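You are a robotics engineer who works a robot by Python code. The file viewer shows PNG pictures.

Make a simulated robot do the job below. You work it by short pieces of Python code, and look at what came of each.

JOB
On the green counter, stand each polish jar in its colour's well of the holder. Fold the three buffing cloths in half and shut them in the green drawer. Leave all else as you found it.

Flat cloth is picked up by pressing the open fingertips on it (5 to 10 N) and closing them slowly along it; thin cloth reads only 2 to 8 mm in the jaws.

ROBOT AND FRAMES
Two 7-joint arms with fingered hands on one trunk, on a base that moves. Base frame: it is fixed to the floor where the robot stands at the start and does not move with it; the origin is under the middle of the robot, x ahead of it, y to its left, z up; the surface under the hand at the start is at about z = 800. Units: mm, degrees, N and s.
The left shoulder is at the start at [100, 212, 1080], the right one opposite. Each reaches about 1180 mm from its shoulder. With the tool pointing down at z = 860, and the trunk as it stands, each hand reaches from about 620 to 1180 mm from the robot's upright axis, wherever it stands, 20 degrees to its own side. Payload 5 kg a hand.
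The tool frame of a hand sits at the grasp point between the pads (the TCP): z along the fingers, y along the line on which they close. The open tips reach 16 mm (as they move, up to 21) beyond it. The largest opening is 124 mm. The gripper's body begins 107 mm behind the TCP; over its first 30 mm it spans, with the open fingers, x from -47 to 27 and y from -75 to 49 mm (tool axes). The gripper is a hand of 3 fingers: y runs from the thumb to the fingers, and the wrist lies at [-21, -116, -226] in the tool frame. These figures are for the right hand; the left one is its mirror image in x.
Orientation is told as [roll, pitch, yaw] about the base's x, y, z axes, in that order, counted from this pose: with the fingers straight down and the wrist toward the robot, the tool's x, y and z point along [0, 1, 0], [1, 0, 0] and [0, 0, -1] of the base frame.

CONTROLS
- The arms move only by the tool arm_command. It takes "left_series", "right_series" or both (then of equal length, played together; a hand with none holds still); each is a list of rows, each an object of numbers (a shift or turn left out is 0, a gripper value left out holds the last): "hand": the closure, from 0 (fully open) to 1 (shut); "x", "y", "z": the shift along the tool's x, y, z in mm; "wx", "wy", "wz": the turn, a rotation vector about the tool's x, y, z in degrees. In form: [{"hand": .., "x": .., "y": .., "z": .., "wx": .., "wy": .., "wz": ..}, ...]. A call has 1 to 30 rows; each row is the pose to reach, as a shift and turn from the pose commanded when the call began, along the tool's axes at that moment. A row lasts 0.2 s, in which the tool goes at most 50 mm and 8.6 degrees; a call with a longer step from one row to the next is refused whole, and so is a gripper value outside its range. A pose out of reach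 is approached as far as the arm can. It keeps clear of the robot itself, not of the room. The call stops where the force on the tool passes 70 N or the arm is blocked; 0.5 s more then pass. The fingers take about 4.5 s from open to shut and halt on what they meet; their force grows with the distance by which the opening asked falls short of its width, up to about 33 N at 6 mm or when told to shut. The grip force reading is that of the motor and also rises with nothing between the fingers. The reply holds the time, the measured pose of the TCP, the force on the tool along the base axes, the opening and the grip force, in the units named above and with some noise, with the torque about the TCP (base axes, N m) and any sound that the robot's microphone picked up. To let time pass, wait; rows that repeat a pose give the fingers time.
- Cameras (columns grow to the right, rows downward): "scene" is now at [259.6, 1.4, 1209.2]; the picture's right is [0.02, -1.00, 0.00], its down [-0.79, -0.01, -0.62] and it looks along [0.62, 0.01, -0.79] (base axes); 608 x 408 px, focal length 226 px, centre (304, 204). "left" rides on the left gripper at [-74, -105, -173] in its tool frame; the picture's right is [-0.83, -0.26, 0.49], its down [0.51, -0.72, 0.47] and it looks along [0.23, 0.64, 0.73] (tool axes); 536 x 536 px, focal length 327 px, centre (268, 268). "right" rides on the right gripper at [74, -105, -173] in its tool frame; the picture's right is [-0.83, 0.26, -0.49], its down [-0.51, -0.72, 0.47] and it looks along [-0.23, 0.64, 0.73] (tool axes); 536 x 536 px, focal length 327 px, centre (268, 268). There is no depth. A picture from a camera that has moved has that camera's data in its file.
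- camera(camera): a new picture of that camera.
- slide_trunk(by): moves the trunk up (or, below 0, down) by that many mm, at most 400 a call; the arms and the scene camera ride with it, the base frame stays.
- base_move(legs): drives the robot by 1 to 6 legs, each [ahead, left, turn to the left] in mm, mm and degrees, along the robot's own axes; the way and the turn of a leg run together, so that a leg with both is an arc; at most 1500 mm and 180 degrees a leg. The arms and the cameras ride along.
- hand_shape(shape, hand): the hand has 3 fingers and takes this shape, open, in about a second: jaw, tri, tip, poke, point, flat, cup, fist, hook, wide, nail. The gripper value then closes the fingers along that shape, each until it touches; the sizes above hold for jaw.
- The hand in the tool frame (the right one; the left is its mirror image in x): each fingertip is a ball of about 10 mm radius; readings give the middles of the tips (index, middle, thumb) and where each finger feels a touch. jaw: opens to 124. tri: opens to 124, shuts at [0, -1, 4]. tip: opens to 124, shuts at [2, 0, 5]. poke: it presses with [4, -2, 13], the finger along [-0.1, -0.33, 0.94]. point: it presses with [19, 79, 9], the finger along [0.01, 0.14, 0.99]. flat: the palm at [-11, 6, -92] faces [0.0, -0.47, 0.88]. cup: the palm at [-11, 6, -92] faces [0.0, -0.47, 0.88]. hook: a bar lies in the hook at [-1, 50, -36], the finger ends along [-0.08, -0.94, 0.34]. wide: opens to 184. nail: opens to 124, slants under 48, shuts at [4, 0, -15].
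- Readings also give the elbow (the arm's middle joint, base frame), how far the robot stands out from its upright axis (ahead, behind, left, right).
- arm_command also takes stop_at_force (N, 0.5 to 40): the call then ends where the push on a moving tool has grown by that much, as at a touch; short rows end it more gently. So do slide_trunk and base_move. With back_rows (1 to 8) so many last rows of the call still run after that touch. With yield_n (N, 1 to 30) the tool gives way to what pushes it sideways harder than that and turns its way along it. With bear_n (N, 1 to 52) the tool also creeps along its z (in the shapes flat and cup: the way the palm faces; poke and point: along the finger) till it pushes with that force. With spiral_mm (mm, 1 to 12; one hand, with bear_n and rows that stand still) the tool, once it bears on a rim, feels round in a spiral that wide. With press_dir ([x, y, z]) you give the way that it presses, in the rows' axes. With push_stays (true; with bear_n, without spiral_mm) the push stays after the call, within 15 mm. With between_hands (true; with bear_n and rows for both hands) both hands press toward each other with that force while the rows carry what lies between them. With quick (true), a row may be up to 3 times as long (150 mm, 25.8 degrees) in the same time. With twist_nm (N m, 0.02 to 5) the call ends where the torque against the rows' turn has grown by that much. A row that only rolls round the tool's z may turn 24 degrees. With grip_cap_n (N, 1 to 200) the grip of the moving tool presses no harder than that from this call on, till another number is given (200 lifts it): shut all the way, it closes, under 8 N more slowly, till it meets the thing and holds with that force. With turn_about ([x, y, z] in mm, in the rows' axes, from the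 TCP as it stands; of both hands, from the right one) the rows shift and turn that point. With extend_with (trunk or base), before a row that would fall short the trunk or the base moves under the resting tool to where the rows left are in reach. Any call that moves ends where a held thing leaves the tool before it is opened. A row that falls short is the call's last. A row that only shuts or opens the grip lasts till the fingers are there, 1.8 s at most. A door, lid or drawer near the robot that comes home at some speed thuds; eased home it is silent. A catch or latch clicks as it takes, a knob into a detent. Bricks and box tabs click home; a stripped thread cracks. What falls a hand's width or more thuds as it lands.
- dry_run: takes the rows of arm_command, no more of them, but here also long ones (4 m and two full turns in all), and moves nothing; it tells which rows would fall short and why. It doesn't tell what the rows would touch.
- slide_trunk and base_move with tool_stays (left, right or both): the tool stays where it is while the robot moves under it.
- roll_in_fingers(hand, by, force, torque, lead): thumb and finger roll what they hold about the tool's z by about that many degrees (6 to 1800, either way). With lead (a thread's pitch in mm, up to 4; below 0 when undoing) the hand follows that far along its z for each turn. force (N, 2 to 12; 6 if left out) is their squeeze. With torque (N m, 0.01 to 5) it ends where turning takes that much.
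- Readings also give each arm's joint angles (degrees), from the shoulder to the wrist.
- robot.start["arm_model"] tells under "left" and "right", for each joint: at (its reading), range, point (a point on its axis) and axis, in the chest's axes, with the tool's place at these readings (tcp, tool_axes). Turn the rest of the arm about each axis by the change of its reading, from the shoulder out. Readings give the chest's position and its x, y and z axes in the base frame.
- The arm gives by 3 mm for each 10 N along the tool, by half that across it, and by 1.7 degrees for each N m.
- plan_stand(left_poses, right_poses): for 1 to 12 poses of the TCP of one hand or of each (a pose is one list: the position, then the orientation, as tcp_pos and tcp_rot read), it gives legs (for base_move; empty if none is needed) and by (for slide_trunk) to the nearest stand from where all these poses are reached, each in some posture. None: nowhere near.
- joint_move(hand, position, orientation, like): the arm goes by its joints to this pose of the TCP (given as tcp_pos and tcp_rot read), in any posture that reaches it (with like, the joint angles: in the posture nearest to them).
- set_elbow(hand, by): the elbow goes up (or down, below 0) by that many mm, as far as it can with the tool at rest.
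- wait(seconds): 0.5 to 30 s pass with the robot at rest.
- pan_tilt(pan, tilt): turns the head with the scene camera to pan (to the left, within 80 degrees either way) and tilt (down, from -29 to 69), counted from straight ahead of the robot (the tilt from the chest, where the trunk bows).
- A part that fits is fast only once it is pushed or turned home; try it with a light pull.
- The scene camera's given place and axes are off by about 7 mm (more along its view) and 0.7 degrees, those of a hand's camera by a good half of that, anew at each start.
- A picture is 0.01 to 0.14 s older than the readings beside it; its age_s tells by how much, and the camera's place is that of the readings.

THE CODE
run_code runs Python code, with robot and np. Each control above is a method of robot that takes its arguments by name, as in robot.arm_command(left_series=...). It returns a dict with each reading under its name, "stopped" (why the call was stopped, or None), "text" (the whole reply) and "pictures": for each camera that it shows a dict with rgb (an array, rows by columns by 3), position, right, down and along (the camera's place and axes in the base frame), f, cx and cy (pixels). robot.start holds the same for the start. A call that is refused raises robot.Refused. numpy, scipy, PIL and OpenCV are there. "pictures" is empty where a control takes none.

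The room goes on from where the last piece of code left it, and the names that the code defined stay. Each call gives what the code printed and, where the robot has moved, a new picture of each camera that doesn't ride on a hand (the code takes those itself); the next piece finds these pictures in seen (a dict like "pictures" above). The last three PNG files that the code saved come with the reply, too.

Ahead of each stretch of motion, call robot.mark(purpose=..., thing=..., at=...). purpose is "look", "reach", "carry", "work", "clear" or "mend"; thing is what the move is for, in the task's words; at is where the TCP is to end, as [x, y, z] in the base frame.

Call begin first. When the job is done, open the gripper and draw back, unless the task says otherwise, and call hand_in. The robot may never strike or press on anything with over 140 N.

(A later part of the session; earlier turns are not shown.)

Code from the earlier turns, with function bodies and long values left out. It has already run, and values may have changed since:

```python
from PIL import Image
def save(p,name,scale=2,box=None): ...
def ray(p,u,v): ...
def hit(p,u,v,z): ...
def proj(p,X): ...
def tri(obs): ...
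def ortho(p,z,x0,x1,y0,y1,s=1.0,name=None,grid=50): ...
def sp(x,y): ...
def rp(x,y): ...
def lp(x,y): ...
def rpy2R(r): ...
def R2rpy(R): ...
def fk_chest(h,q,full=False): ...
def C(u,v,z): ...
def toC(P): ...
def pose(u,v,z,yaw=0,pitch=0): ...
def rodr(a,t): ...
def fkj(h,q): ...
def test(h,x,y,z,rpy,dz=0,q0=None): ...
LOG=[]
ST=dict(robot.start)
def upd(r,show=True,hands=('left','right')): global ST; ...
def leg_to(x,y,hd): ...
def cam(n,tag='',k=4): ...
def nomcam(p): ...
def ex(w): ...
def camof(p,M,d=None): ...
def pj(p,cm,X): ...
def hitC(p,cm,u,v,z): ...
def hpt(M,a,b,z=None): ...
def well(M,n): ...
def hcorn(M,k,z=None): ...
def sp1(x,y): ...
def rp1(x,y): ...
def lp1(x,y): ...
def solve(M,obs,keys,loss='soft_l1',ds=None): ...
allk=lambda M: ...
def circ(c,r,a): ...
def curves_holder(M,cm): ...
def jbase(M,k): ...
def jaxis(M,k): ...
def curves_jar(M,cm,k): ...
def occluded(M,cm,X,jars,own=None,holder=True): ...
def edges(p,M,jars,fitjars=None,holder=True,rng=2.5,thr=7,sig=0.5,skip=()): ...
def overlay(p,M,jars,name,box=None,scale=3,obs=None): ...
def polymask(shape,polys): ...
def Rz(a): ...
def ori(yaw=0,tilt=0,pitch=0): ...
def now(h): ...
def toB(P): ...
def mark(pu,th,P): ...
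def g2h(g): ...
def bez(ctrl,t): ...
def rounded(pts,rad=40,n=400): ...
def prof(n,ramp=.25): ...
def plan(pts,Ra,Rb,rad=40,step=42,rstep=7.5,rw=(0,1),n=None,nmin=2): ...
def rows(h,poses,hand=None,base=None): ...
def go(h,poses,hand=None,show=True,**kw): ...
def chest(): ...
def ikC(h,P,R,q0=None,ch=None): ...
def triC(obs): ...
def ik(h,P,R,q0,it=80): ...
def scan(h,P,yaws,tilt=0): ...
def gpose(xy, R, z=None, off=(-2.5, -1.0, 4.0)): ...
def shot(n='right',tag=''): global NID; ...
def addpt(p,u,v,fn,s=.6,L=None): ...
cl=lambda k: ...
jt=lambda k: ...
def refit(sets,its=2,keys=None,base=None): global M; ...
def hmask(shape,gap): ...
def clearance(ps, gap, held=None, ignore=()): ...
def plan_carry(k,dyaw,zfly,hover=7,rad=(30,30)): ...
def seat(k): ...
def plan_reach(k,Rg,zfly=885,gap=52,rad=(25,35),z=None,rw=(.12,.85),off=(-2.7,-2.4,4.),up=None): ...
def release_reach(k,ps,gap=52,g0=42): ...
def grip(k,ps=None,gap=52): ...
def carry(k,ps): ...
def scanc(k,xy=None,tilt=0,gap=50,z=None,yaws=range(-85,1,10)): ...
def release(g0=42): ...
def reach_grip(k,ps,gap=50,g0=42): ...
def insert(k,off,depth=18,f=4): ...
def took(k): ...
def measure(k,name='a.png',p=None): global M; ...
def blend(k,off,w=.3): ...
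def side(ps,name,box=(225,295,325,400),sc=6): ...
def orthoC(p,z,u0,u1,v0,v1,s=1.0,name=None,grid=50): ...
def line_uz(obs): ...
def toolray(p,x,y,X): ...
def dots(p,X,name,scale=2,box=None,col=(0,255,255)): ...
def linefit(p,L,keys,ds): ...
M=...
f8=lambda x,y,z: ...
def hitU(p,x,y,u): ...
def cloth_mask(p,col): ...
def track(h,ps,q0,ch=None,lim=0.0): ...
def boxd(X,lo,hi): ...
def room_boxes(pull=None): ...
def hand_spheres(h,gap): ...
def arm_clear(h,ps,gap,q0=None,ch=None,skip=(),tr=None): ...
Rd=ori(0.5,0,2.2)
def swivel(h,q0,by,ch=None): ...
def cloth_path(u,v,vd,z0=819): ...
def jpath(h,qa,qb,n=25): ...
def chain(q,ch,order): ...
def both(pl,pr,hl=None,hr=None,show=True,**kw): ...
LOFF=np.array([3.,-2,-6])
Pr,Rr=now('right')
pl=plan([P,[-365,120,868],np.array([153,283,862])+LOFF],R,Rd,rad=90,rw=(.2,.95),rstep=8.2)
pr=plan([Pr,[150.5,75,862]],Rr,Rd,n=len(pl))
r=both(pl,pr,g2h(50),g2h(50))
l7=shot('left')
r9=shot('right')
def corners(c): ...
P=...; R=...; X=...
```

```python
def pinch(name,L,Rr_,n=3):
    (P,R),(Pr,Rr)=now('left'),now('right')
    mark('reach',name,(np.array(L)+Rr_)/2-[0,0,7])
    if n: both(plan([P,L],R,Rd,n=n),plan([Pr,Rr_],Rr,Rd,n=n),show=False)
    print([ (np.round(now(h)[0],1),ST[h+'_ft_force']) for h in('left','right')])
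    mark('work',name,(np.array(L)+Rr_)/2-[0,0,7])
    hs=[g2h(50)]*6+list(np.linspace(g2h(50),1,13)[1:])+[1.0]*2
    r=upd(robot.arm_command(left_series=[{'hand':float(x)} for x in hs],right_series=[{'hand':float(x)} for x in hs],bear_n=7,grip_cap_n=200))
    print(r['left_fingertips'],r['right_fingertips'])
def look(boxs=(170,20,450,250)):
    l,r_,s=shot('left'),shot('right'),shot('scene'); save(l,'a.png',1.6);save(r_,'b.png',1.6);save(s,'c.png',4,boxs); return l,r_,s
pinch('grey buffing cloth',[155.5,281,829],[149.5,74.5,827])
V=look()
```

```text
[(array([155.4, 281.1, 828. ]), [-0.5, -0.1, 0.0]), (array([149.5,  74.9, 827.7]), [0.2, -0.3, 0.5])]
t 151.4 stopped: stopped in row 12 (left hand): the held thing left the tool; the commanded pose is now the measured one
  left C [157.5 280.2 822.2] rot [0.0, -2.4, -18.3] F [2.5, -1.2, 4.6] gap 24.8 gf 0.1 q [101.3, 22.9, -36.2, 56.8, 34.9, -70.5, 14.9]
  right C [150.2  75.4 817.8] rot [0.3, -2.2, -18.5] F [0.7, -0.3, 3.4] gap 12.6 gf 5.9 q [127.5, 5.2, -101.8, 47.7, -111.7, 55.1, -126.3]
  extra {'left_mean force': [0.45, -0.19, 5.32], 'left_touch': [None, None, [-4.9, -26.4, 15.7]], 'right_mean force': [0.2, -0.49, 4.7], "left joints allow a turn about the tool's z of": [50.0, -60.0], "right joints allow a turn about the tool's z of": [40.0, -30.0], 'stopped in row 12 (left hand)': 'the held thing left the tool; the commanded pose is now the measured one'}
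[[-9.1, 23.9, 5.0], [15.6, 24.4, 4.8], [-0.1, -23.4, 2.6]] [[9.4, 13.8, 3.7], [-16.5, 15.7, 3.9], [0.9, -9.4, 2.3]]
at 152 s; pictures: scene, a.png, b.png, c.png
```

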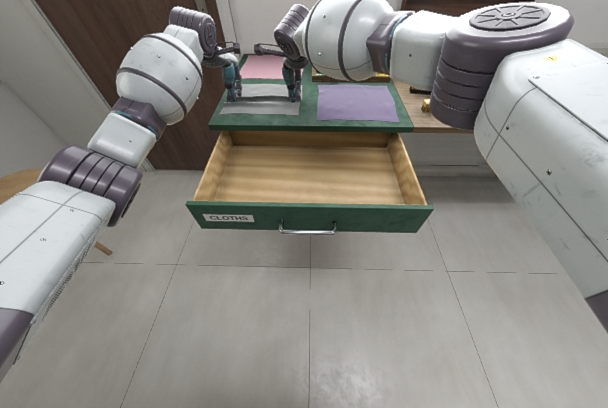

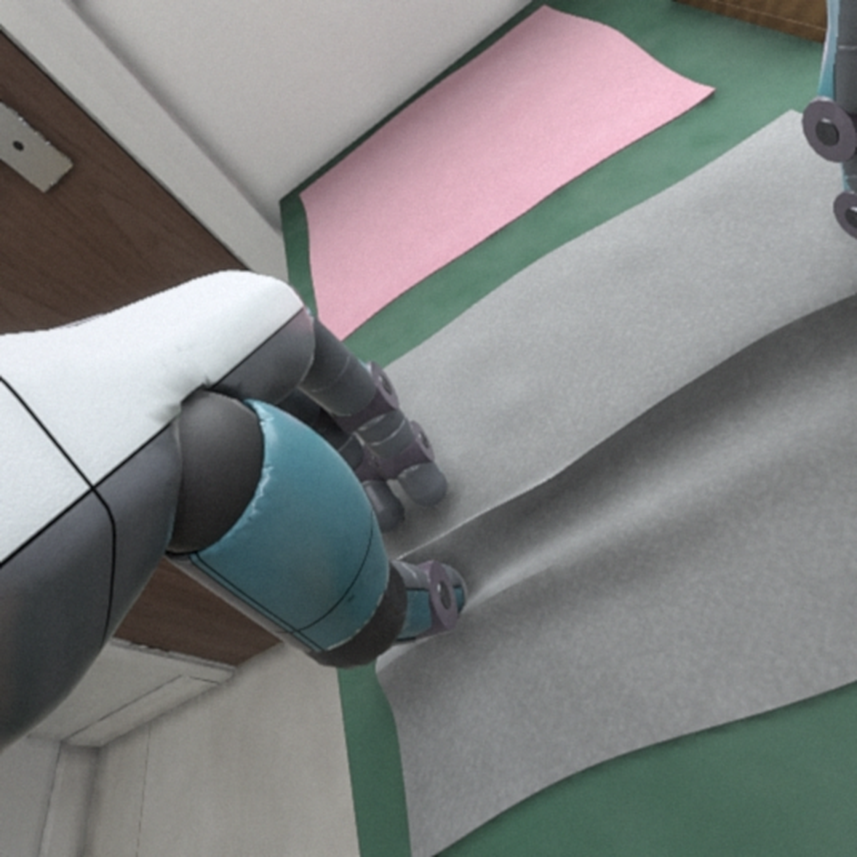

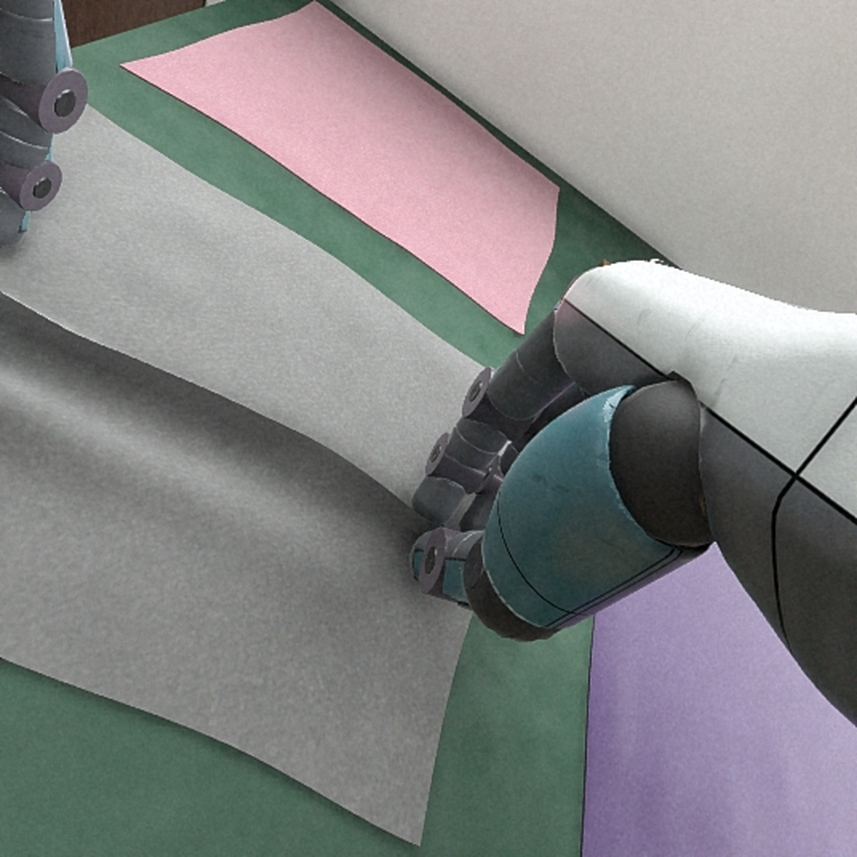

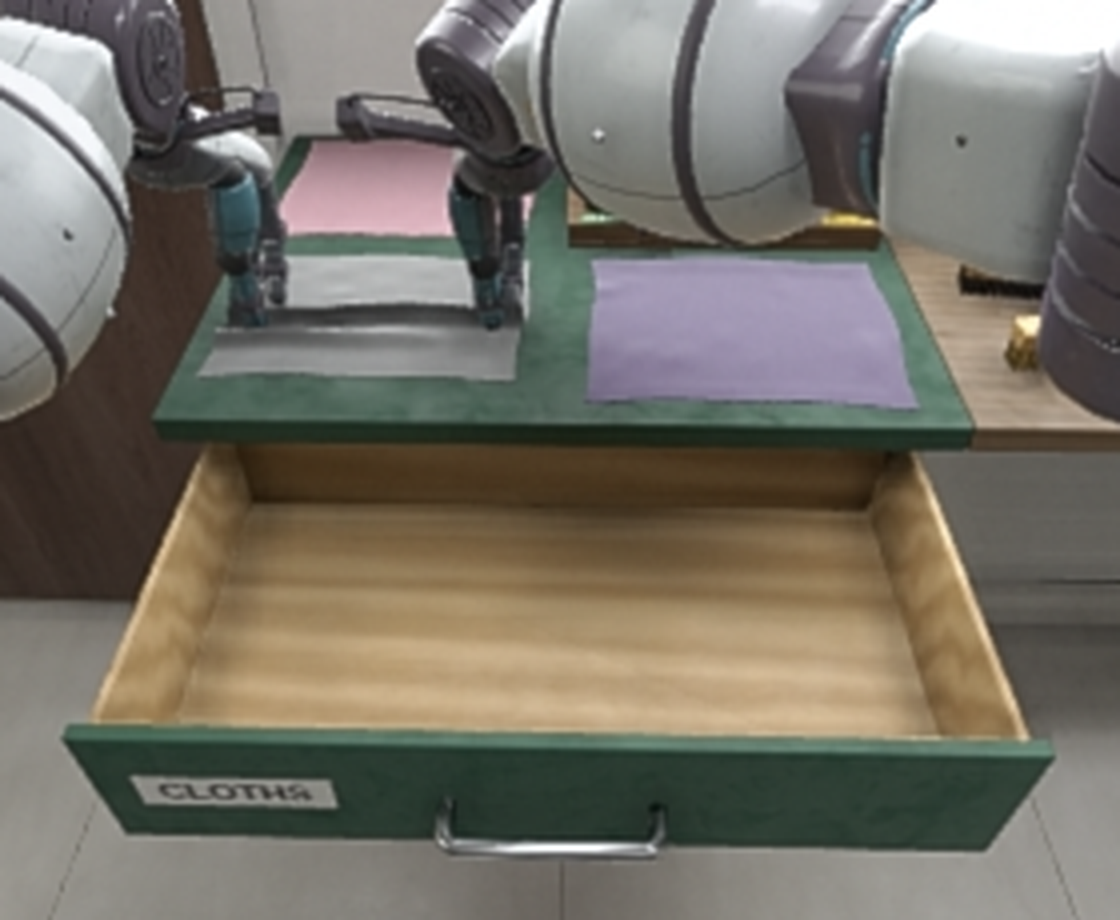

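```python
l,r_,s=V
print(LOG[-1]['text'])
A_=orthoC(l,805.5,0,340,0,360,2,None,0);B_=orthoC(r_,805.5,0,340,0,360,2,None,0)
orthoC(l,805.5,0,340,0,360,2.4,'a.png',25);orthoC(r_,805.5,0,340,0,360,2.4,'b.png',25);orthoC(s,805.5,0,340,0,360,2.4,'c.png',25)
```

```text
clock: 151.4
left_tcp_pos: [682.0, 254.6, 822.2]
left_tcp_rot: [0.0, -2.4, -18.3]
left_ft_force: [2.5, -1.2, 4.6]
left_mean force: [0.45, -0.19, 5.32]
left_torque: [0.01, 0.0, 0.03]
left_finger_gap: 24.8
left_finger_force: 0.1
left_shape: jaw
left_fingertips: [[-9.1, 23.9, 5.0], [15.6, 24.4, 4.8], [-0.1, -23.4, 2.6]]
left_touch: [-, -, [-4.9, -26.4, 15.7]]
left_joint angles: [101.3, 22.9, -36.2, 56.8, 34.9, -70.5, 14.9]
left_elbow: [200.1, 526.0, 925.0]
right_tcp_pos: [608.9, 63.1, 817.8]
right_tcp_rot: [0.3, -2.2, -18.5]
right_ft_force: [0.7, -0.3, 3.4]
right_mean force: [0.2, -0.49, 4.7]
right_torque: [0.07, -0.02, 0.03]
right_finger_gap: 12.6
right_finger_force: 5.9
right_shape: jaw
right_fingertips: [[9.4, 13.8, 3.7], [-16.5, 15.7, 3.9], [0.9, -9.4, 2.3]]
right_joint angles: [127.5, 5.2, -101.8, 47.7, -111.7, 55.1, -126.3]
right_elbow: [68.1, -61.1, 1090.9]
left joints allow a turn about the tool's z of: [50.0, -60.0]
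right joints allow a turn about the tool's z of: [40.0, -30.0]
trunk travel left (down, up): [-276.0, 288.0]
robot x, y, heading: [-414.2, 329.6, -18.6]
stands out: [1130.0, 300.0, 470.0, 310.0]
chest position: [-333.9, 303.8, 1099.0]
chest axes: [[0.7672, -0.2544, -0.5888], [0.3149, 0.9491, 0.0002], [0.5588, -0.1855, 0.8083]]
head pan, tilt: [1.0, 52.0]
stopped in row 12 (left hand): the held thing left the tool; the commanded pose is now the measured one
at 152 s; pictures: a.png, b.png, c.png
```

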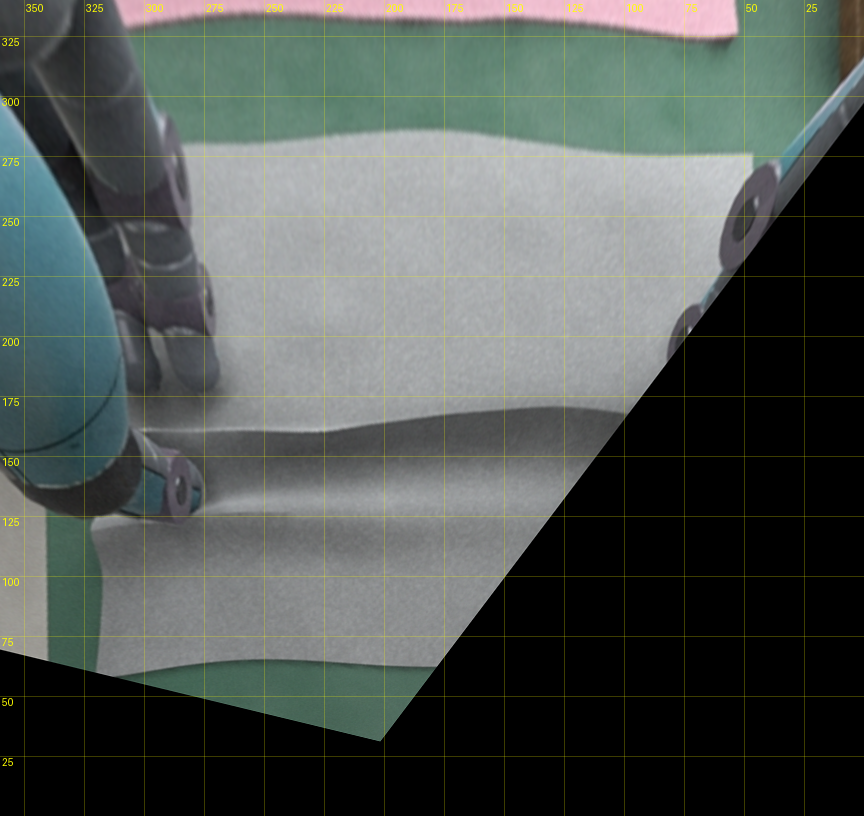

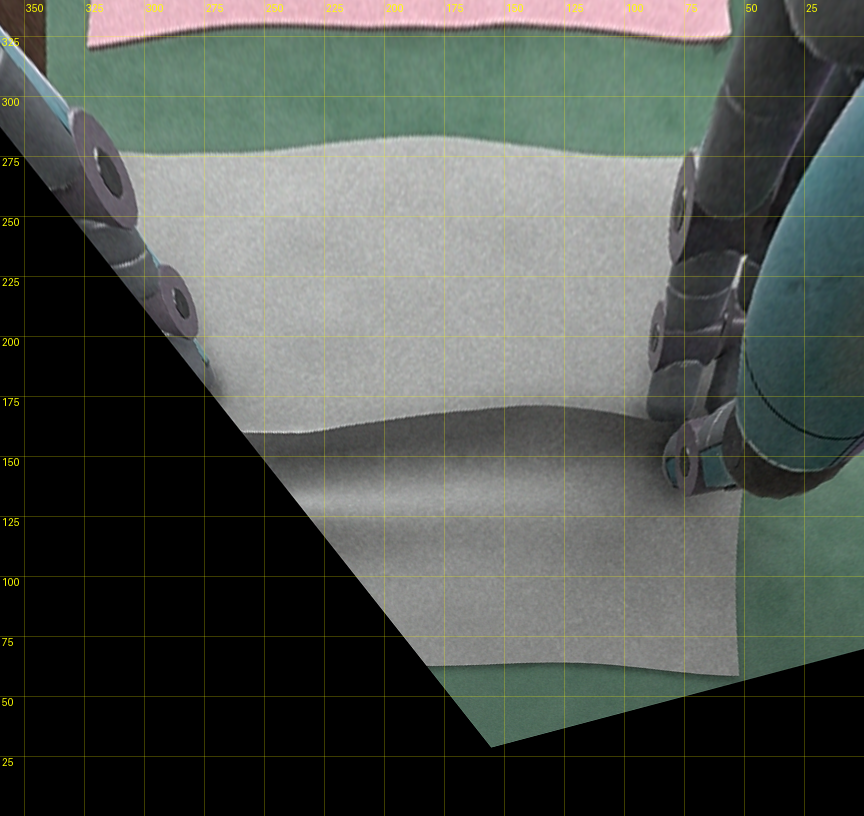

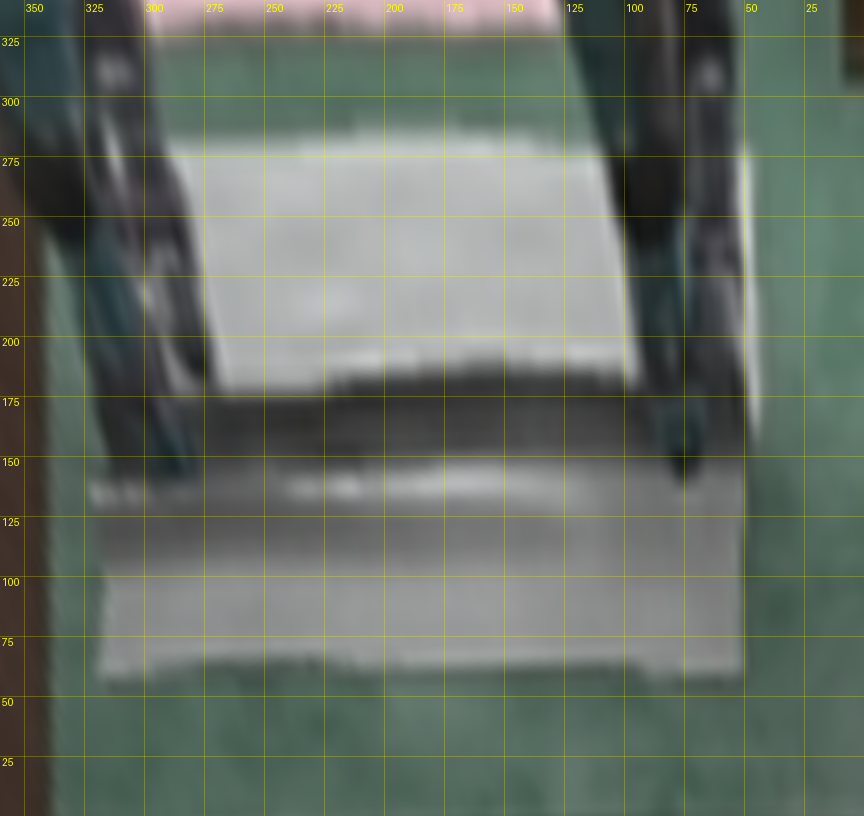

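```python
mark('mend','grey buffing cloth',[177,178,820])
(P,R),(Pr,Rr)=now('left'),now('right')
t=np.array([.2,.4,.6,.8,1,1])
pl=[(P+[9*x,0,0],R) for x in t]; pr=[(Pr+[13*x,0,0],Rr) for x in t]
r=both(pl,pr,None,g2h(25),bear_n=5); print(r['left_fingertips'],r['right_fingertips'])
def orth3(V,u0=0,u1=340,v0=0,v1=360,z=805.5):
    orthoC(V[0],z,u0,u1,v0,v1,2.2,'_1.png',25);orthoC(V[1],z,u0,u1,v0,v1,2.2,'_2.png',25)
    Image.fromarray(np.concatenate([np.array(Image.open(n)) for n in('_1.png','_2.png')],1)).save('b.png')
    Image.fromarray(np.concatenate([V[0]['rgb'],V[1]['rgb']],1)).resize((1608,804),Image.LANCZOS).save('a.png')
    import os; os.remove('_1.png'); os.remove('_2.png')
V=shot('left'),shot('right'); orth3(V)
```

```text
t 153.3 stopped: stopped in row 6 (right hand): the held thing left the tool; the commanded pose is now the measured one
  left C [164.3 280.4 822.6] rot [0.0, -1.8, -18.3] F [-1.9, 0.6, 2.6] gap 25.5 gf 0.0 q [102.4, 22.0, -36.2, 54.1, 35.1, -70.2, 13.8]
  right C [162.   75.7 819.2] rot [0.4, -1.9, -18.5] F [0.7, -0.7, 1.2] gap 27.6 gf 0.0 q [127.0, 3.3, -101.0, 43.0, -110.1, 54.7, -129.7]
  extra {'left_touch': [None, None, [-4.3, -28.8, 17.5]], "left joints allow a turn about the tool's z of": [50.0, -60.0], "right joints allow a turn about the tool's z of": [40.0, -20.0], 'stopped in row 6 (right hand)': 'the held thing left the tool; the commanded pose is now the measured one'}
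[[-7.8, 21.9, 5.1], [14.6, 22.6, 4.7], [0.5, -24.9, 4.3]] [[9.5, 22.2, 5.1], [-15.8, 22.6, 5.2], [-0.6, -24.4, 3.0]]
at 154 s; pictures: scene, b.png, a.png
```

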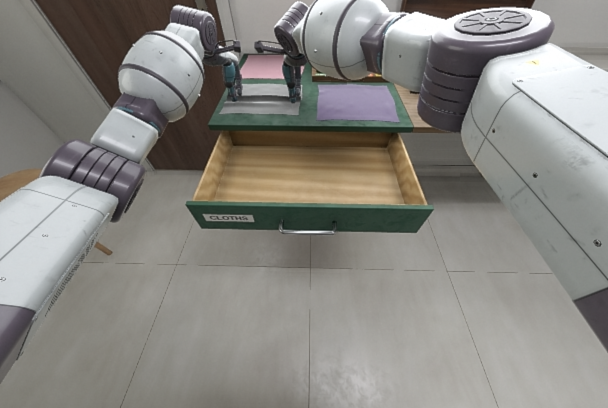

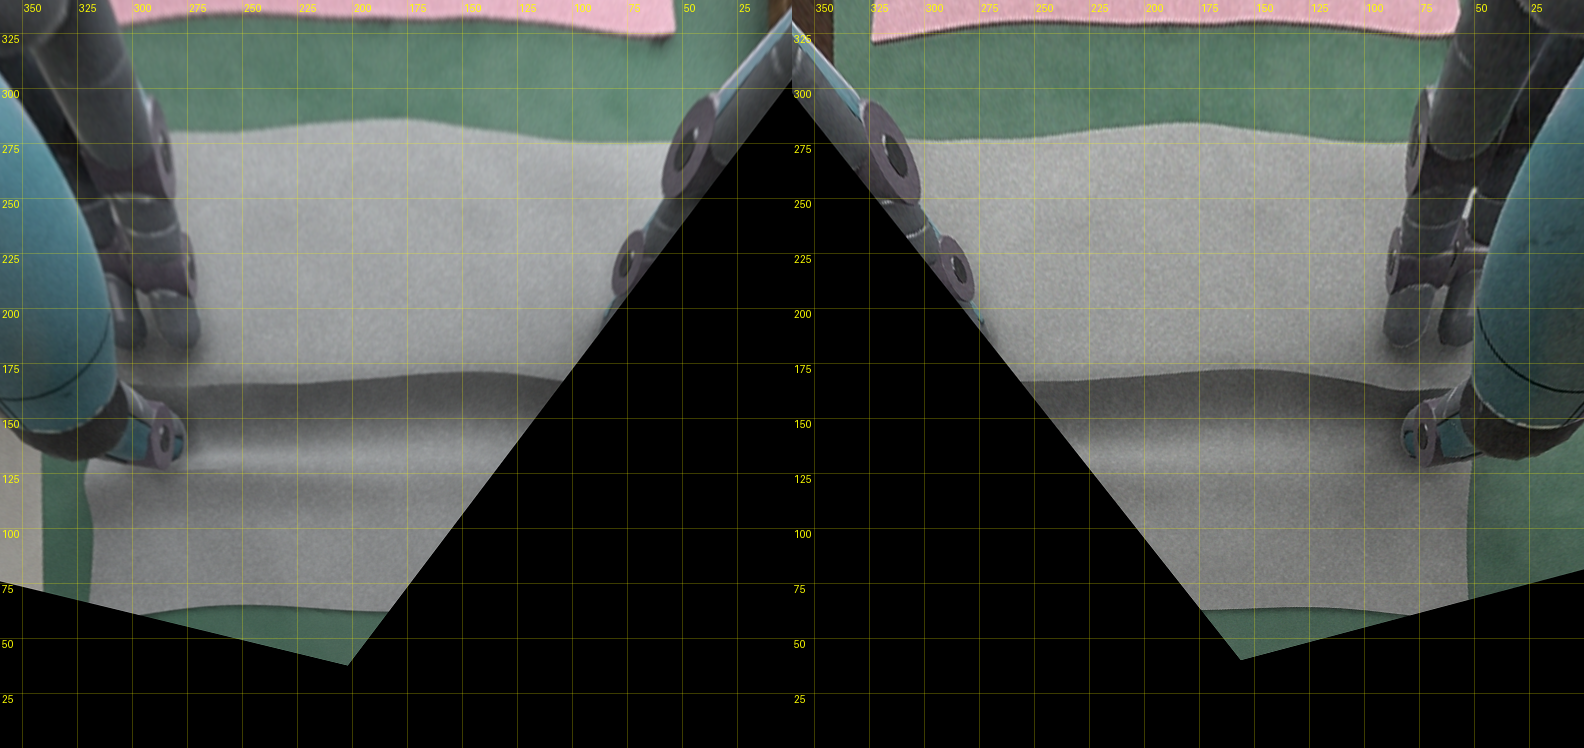

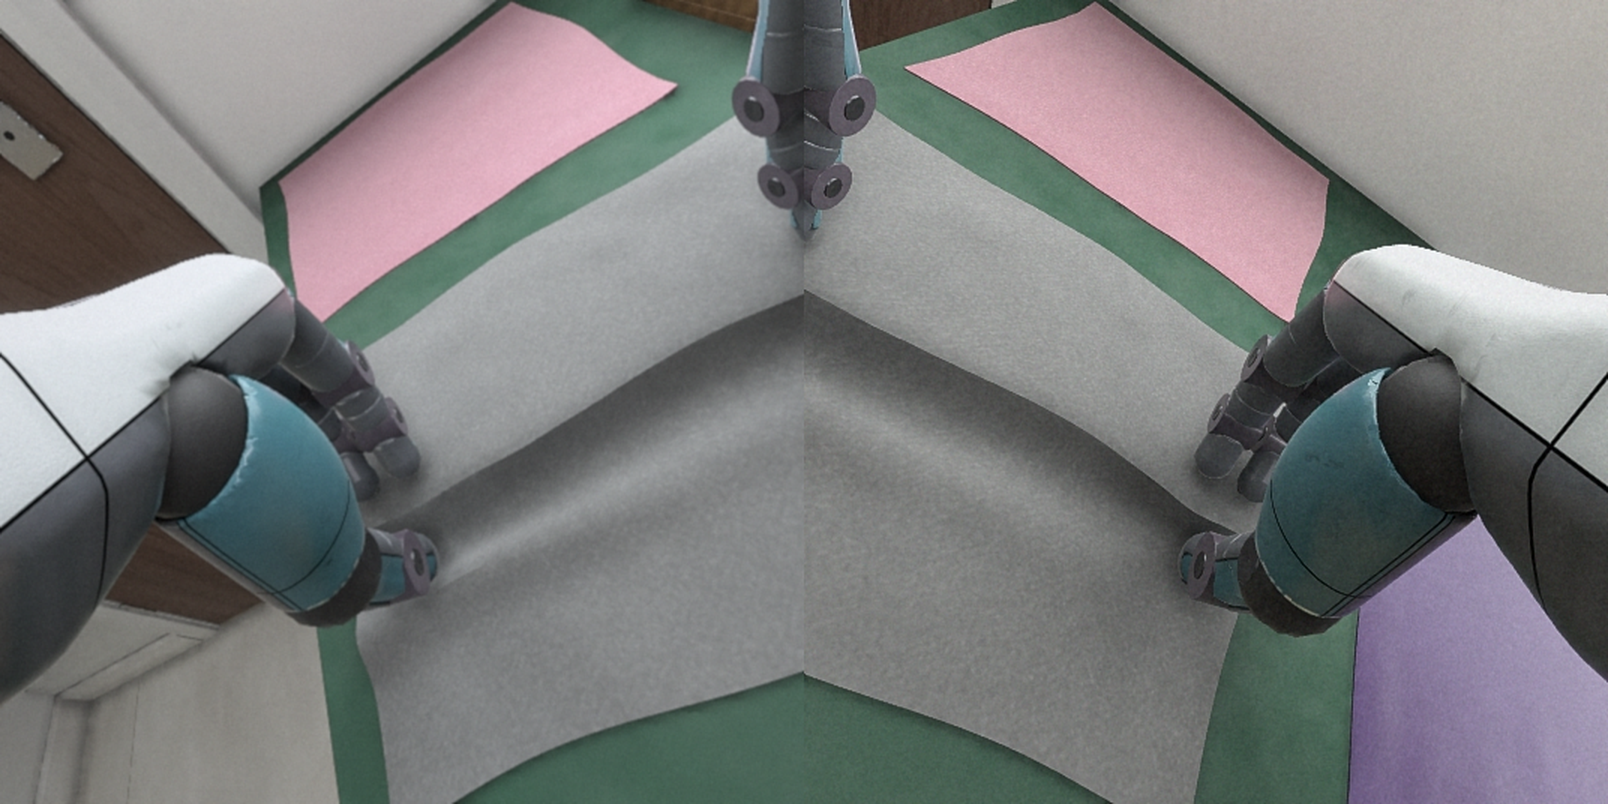

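```python
mark('work','grey buffing cloth',[176,178,820])
(P,R),(Pr,Rr)=now('left'),now('right')
t=np.array([.3,.65,1,1,1,1,1,1,1])
pl=[(P+[14.5*x,0,0],R) for x in t]; pr=[(Pr+[12.8*x,0,0],Rr) for x in t]
r=both(pl,pr,1.0,1.0,bear_n=5); print(r['left_fingertips'],r['right_fingertips'])
V=shot('left'),shot('right'); orth3(V)
```

```text
t 155.6 stopped: None
  left C [179.4 279.8 821.6] rot [0.0, -2.1, -18.3] F [-2.2, -1.4, 4.0] gap 0.0 gf 33.6 q [104.2, 20.2, -36.3, 49.2, 34.9, -68.0, 12.2]
  right C [174.5  76.  820. ] rot [0.4, -1.9, -18.5] F [0.1, -0.1, 1.4] gap 23.4 gf 0.0 q [126.2, 0.8, -100.1, 37.2, -108.7, 53.9, -133.7]
  extra {'left_mean force': [-1.61, -0.54, 3.66], 'right_mean force': [-0.83, -0.05, 1.82], "left joints allow a turn about the tool's z of": [40.0, -60.0], "right joints allow a turn about the tool's z of": [30.0, -20.0]}
[[-9.2, 4.3, 5.0], [15.5, 1.3, 1.7], [0.9, -4.1, 2.6]] [[9.5, 22.2, 5.1], [-15.8, 22.6, 5.2], [-0.3, -21.2, 4.7]]
at 156 s; pictures: scene, b.png, a.png
```

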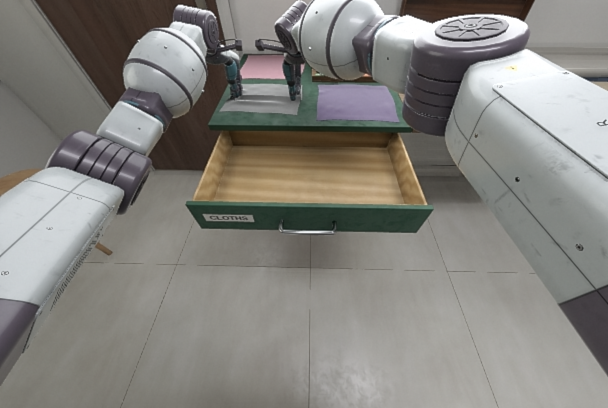

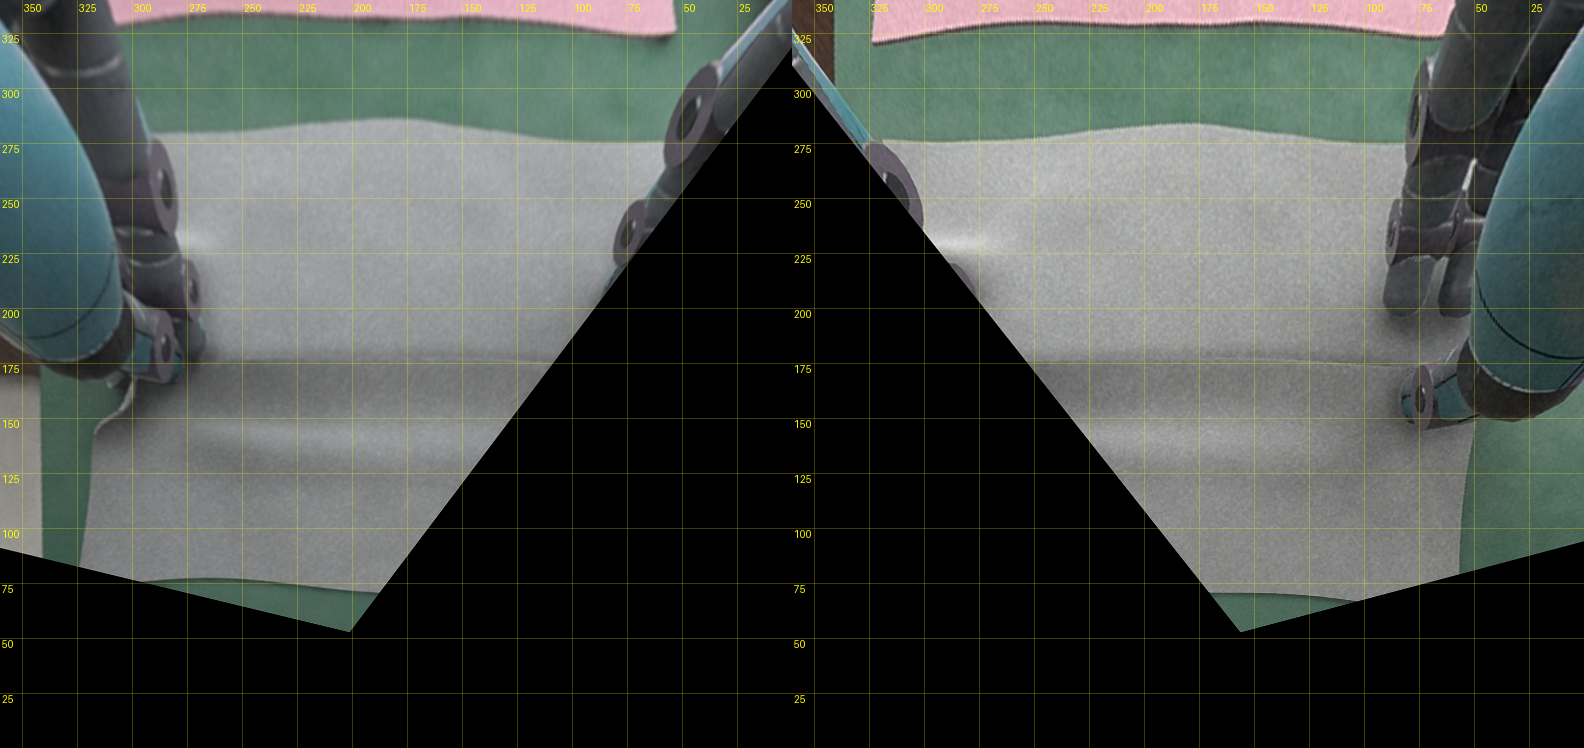

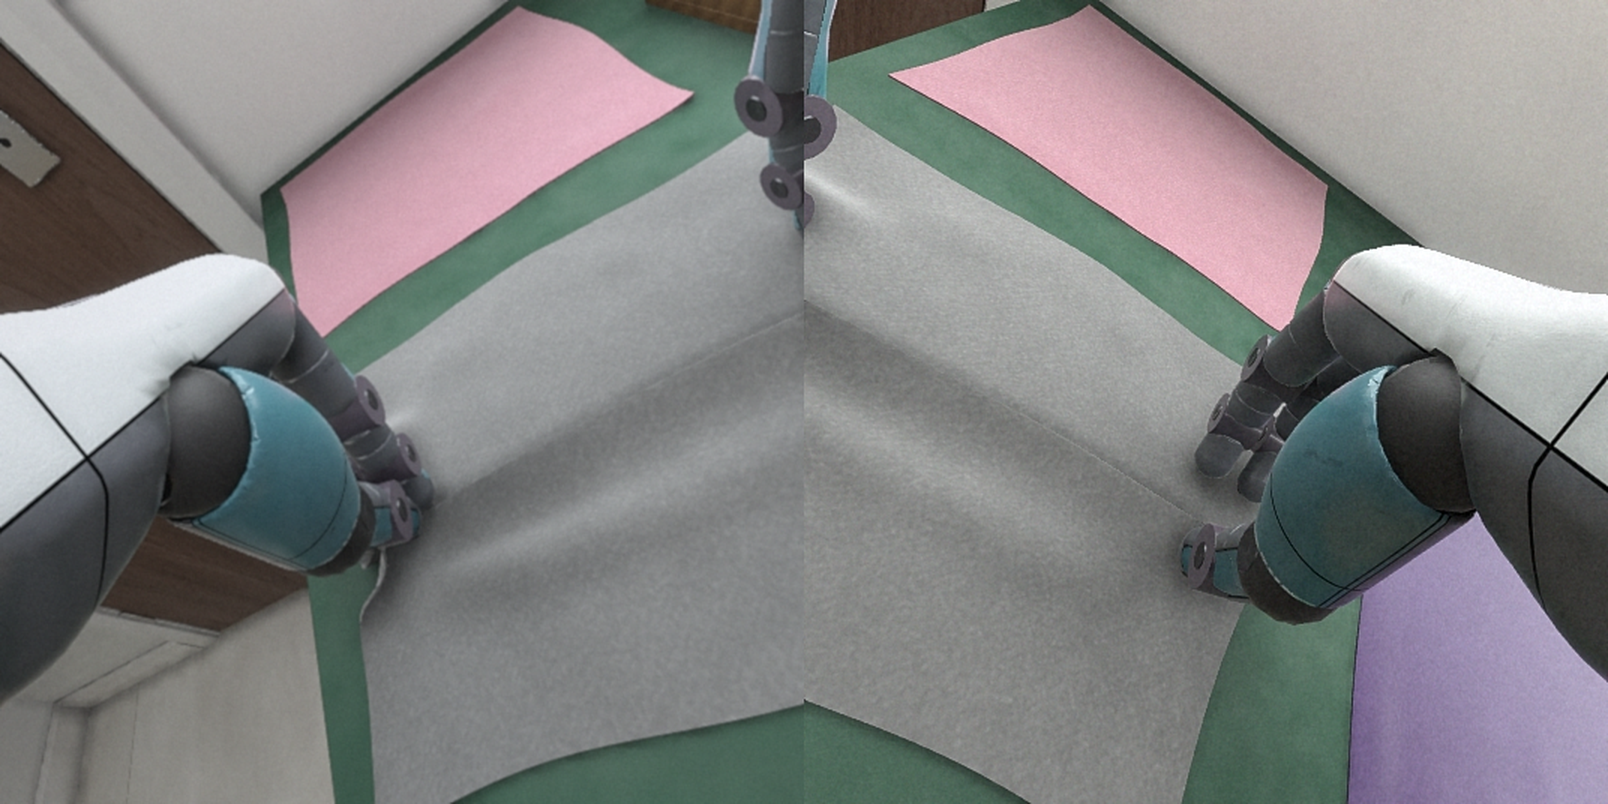

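```python
print(LOG[-1]['text'])
for r in LOG[-5:]: print(r['clock'],[ (r[h+'_ft_force'],r[h+'_torque'],r[h+'_finger_gap'],r[h+'_finger_force']) for h in('left','right')])
s=shot('scene'); save(s,'c.png',10,(205,70,315,125))
save(V[0],'a.png',5,(210,250,410,450)); save(V[1],'b.png',5,(150,250,350,450))
```

```text
clock: 155.6
left_tcp_pos: [702.6, 247.1, 821.6]
left_tcp_rot: [0.0, -2.1, -18.3]
left_ft_force: [-2.2, -1.4, 4.0]
left_mean force: [-1.61, -0.54, 3.66]
left_torque: [-0.01, 0.02, 0.02]
left_finger_gap: 0.0
left_finger_force: 33.6
left_shape: jaw
left_fingertips: [[-9.2, 4.3, 5.0], [15.5, 1.3, 1.7], [0.9, -4.1, 2.6]]
left_joint angles: [104.2, 20.2, -36.3, 49.2, 34.9, -68.0, 12.2]
left_elbow: [207.2, 501.0, 943.9]
right_tcp_pos: [632.1, 55.8, 820.0]
right_tcp_rot: [0.4, -1.9, -18.5]
right_ft_force: [0.1, -0.1, 1.4]
right_mean force: [-0.83, -0.05, 1.82]
right_torque: [0.08, 0.03, 0.04]
right_finger_gap: 23.4
right_finger_force: 0.0
right_shape: jaw
right_fingertips: [[9.5, 22.2, 5.1], [-15.8, 22.6, 5.2], [-0.3, -21.2, 4.7]]
right_joint angles: [126.2, 0.8, -100.1, 37.2, -108.7, 53.9, -133.7]
right_elbow: [79.0, -26.1, 1081.8]
left joints allow a turn about the tool's z of: [40.0, -60.0]
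right joints allow a turn about the tool's z of: [30.0, -20.0]
trunk travel left (down, up): [-276.0, 288.0]
robot x, y, heading: [-414.3, 329.7, -18.6]
stands out: [1150.0, 300.0, 450.0, 280.0]
chest position: [-334.2, 303.6, 1099.2]
chest axes: [[0.7673, -0.2544, -0.5887], [0.315, 0.9491, 0.0003], [0.5586, -0.1857, 0.8084]]
head pan, tilt: [1.0, 52.0]
145.7 [([-0.3, 0.1, -0.1], [-0.02, -0.07, 0.0], 49.7, 0.0), ([-0.2, -0.5, 0.2], [0.08, -0.04, 0.05], 49.3, 0.1)]
147.0 [([-0.5, -0.1, 0.0], [0.0, -0.09, 0.02], 49.7, 0.1), ([0.2, -0.3, 0.5], [0.05, 0.06, 0.03], 49.3, 0.0)]
151.4 [([2.5, -1.2, 4.6], [0.01, 0.0, 0.03], 24.8, 0.1), ([0.7, -0.3, 3.4], [0.07, -0.02, 0.03], 12.6, 5.9)]
153.3 [([-1.9, 0.6, 2.6], [0.01, 0.04, 0.0], 25.5, 0.0), ([0.7, -0.7, 1.2], [0.11, 0.0, 0.05], 27.6, 0.0)]
155.6 [([-2.2, -1.4, 4.0], [-0.01, 0.02, 0.02], 0.0, 33.6), ([0.1, -0.1, 1.4], [0.08, 0.03, 0.04], 23.4, 0.0)]
at 158 s; pictures: c.png, a.png, b.png
```

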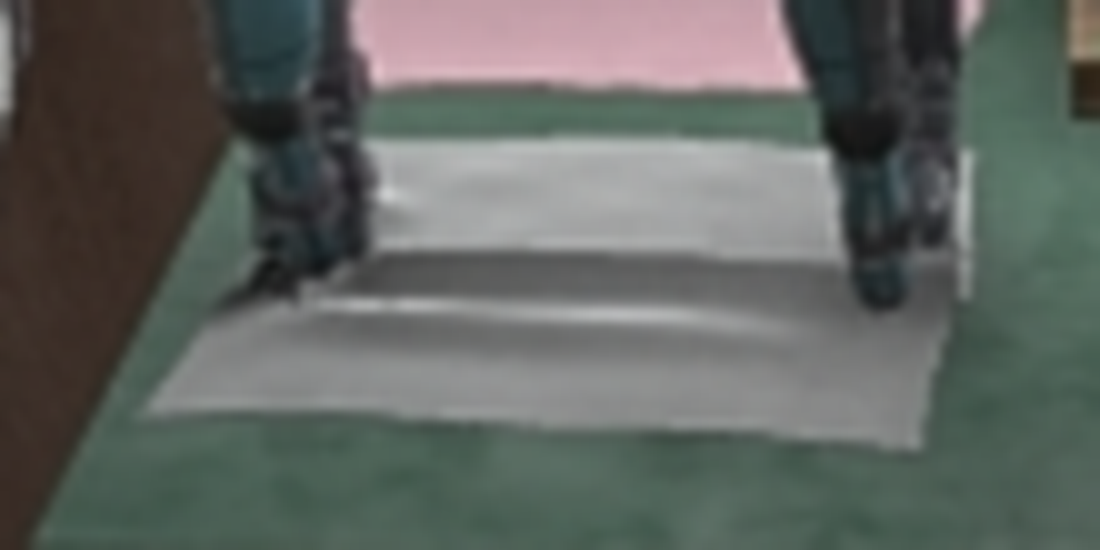

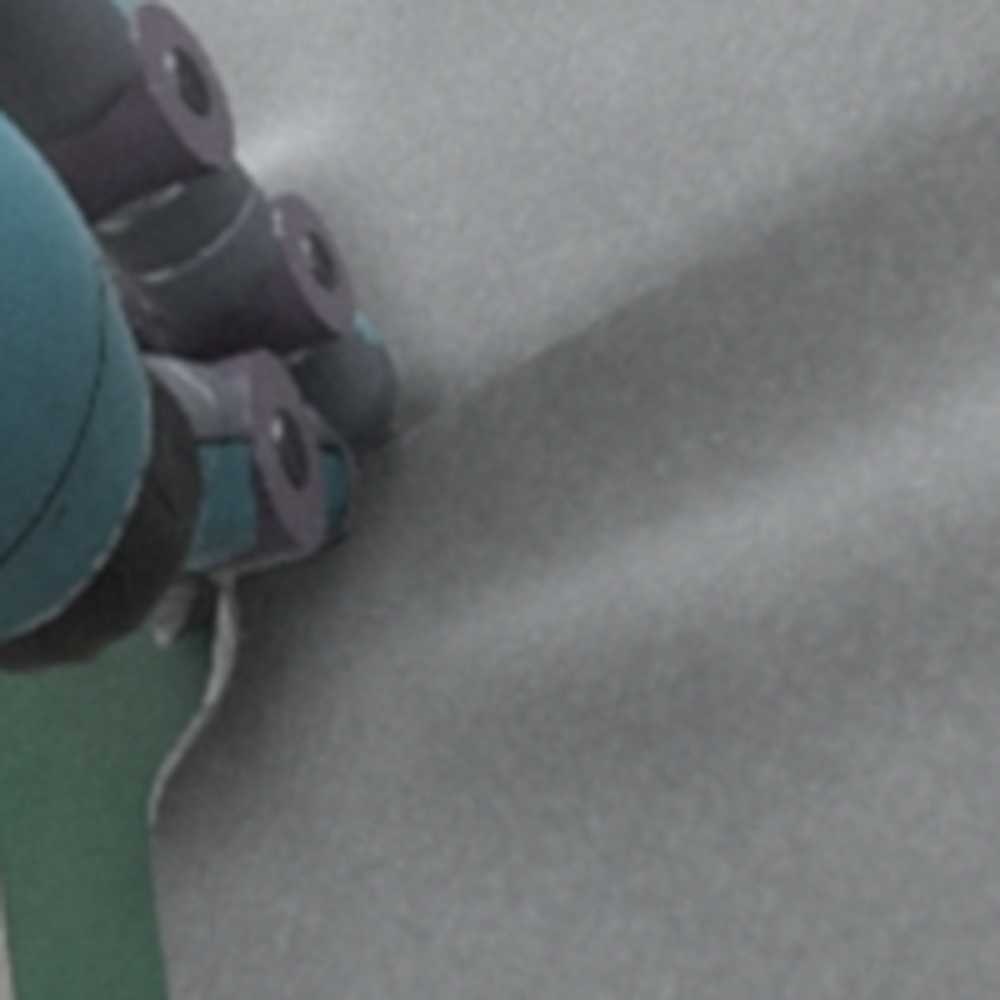

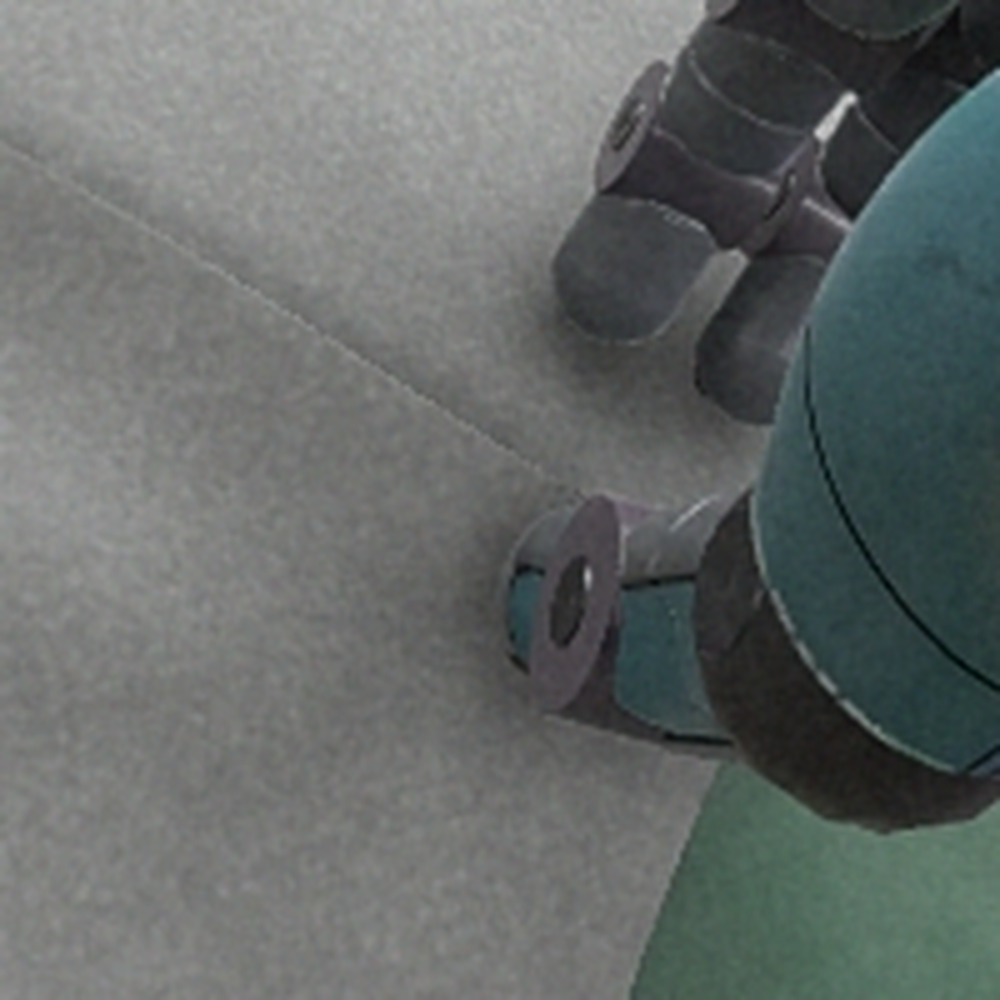

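```python
mark('mend','grey buffing cloth',[150,178,821])
(P,R),(Pr,Rr)=now('left'),now('right')
t=np.r_[np.linspace(0,1,11)[1:],1]
pl=[(P+[-27*x,0,0],R) for x in t]; pr=[(Pr+[-28*x,0,0],Rr) for x in t]
r=both(pl,pr,g2h(52),g2h(52),bear_n=5); print(r['left_fingertips'],r['right_fingertips'],r['left_torque'],r['right_torque'])
V=shot('left'),shot('right'); orth3(V)
```

```text
t 160.7 stopped: None
  left C [152.6 280.9 822.3] rot [-0.1, -1.9, -18.2] F [2.6, -1.4, 4.9] gap 54.2 gf 0.0 q [100.8, 23.1, -35.6, 57.8, 34.8, -71.6, 15.1]
  right C [147.8  75.6 819.8] rot [0.5, -1.8, -18.5] F [3.8, -1.4, 6.2] gap 54.9 gf 0.1 q [127.7, 5.4, -101.6, 48.1, -111.4, 55.5, -126.3]
  extra {'left_touch': [None, None, [-4.3, -44.9, 16.5]], "left joints allow a turn about the tool's z of": [50.0, -60.0], "right joints allow a turn about the tool's z of": [40.0, -30.0]}
[[-8.0, 34.7, 5.5], [14.9, 35.5, 5.0], [0.0, -39.8, 3.8]] [[6.9, 35.3, 5.3], [-16.1, 35.6, 5.5], [-0.9, -39.8, 3.5]] [0.02, 0.17, 0.02] [0.16, 0.17, 0.04]
at 161 s; pictures: scene, b.png, a.png
```

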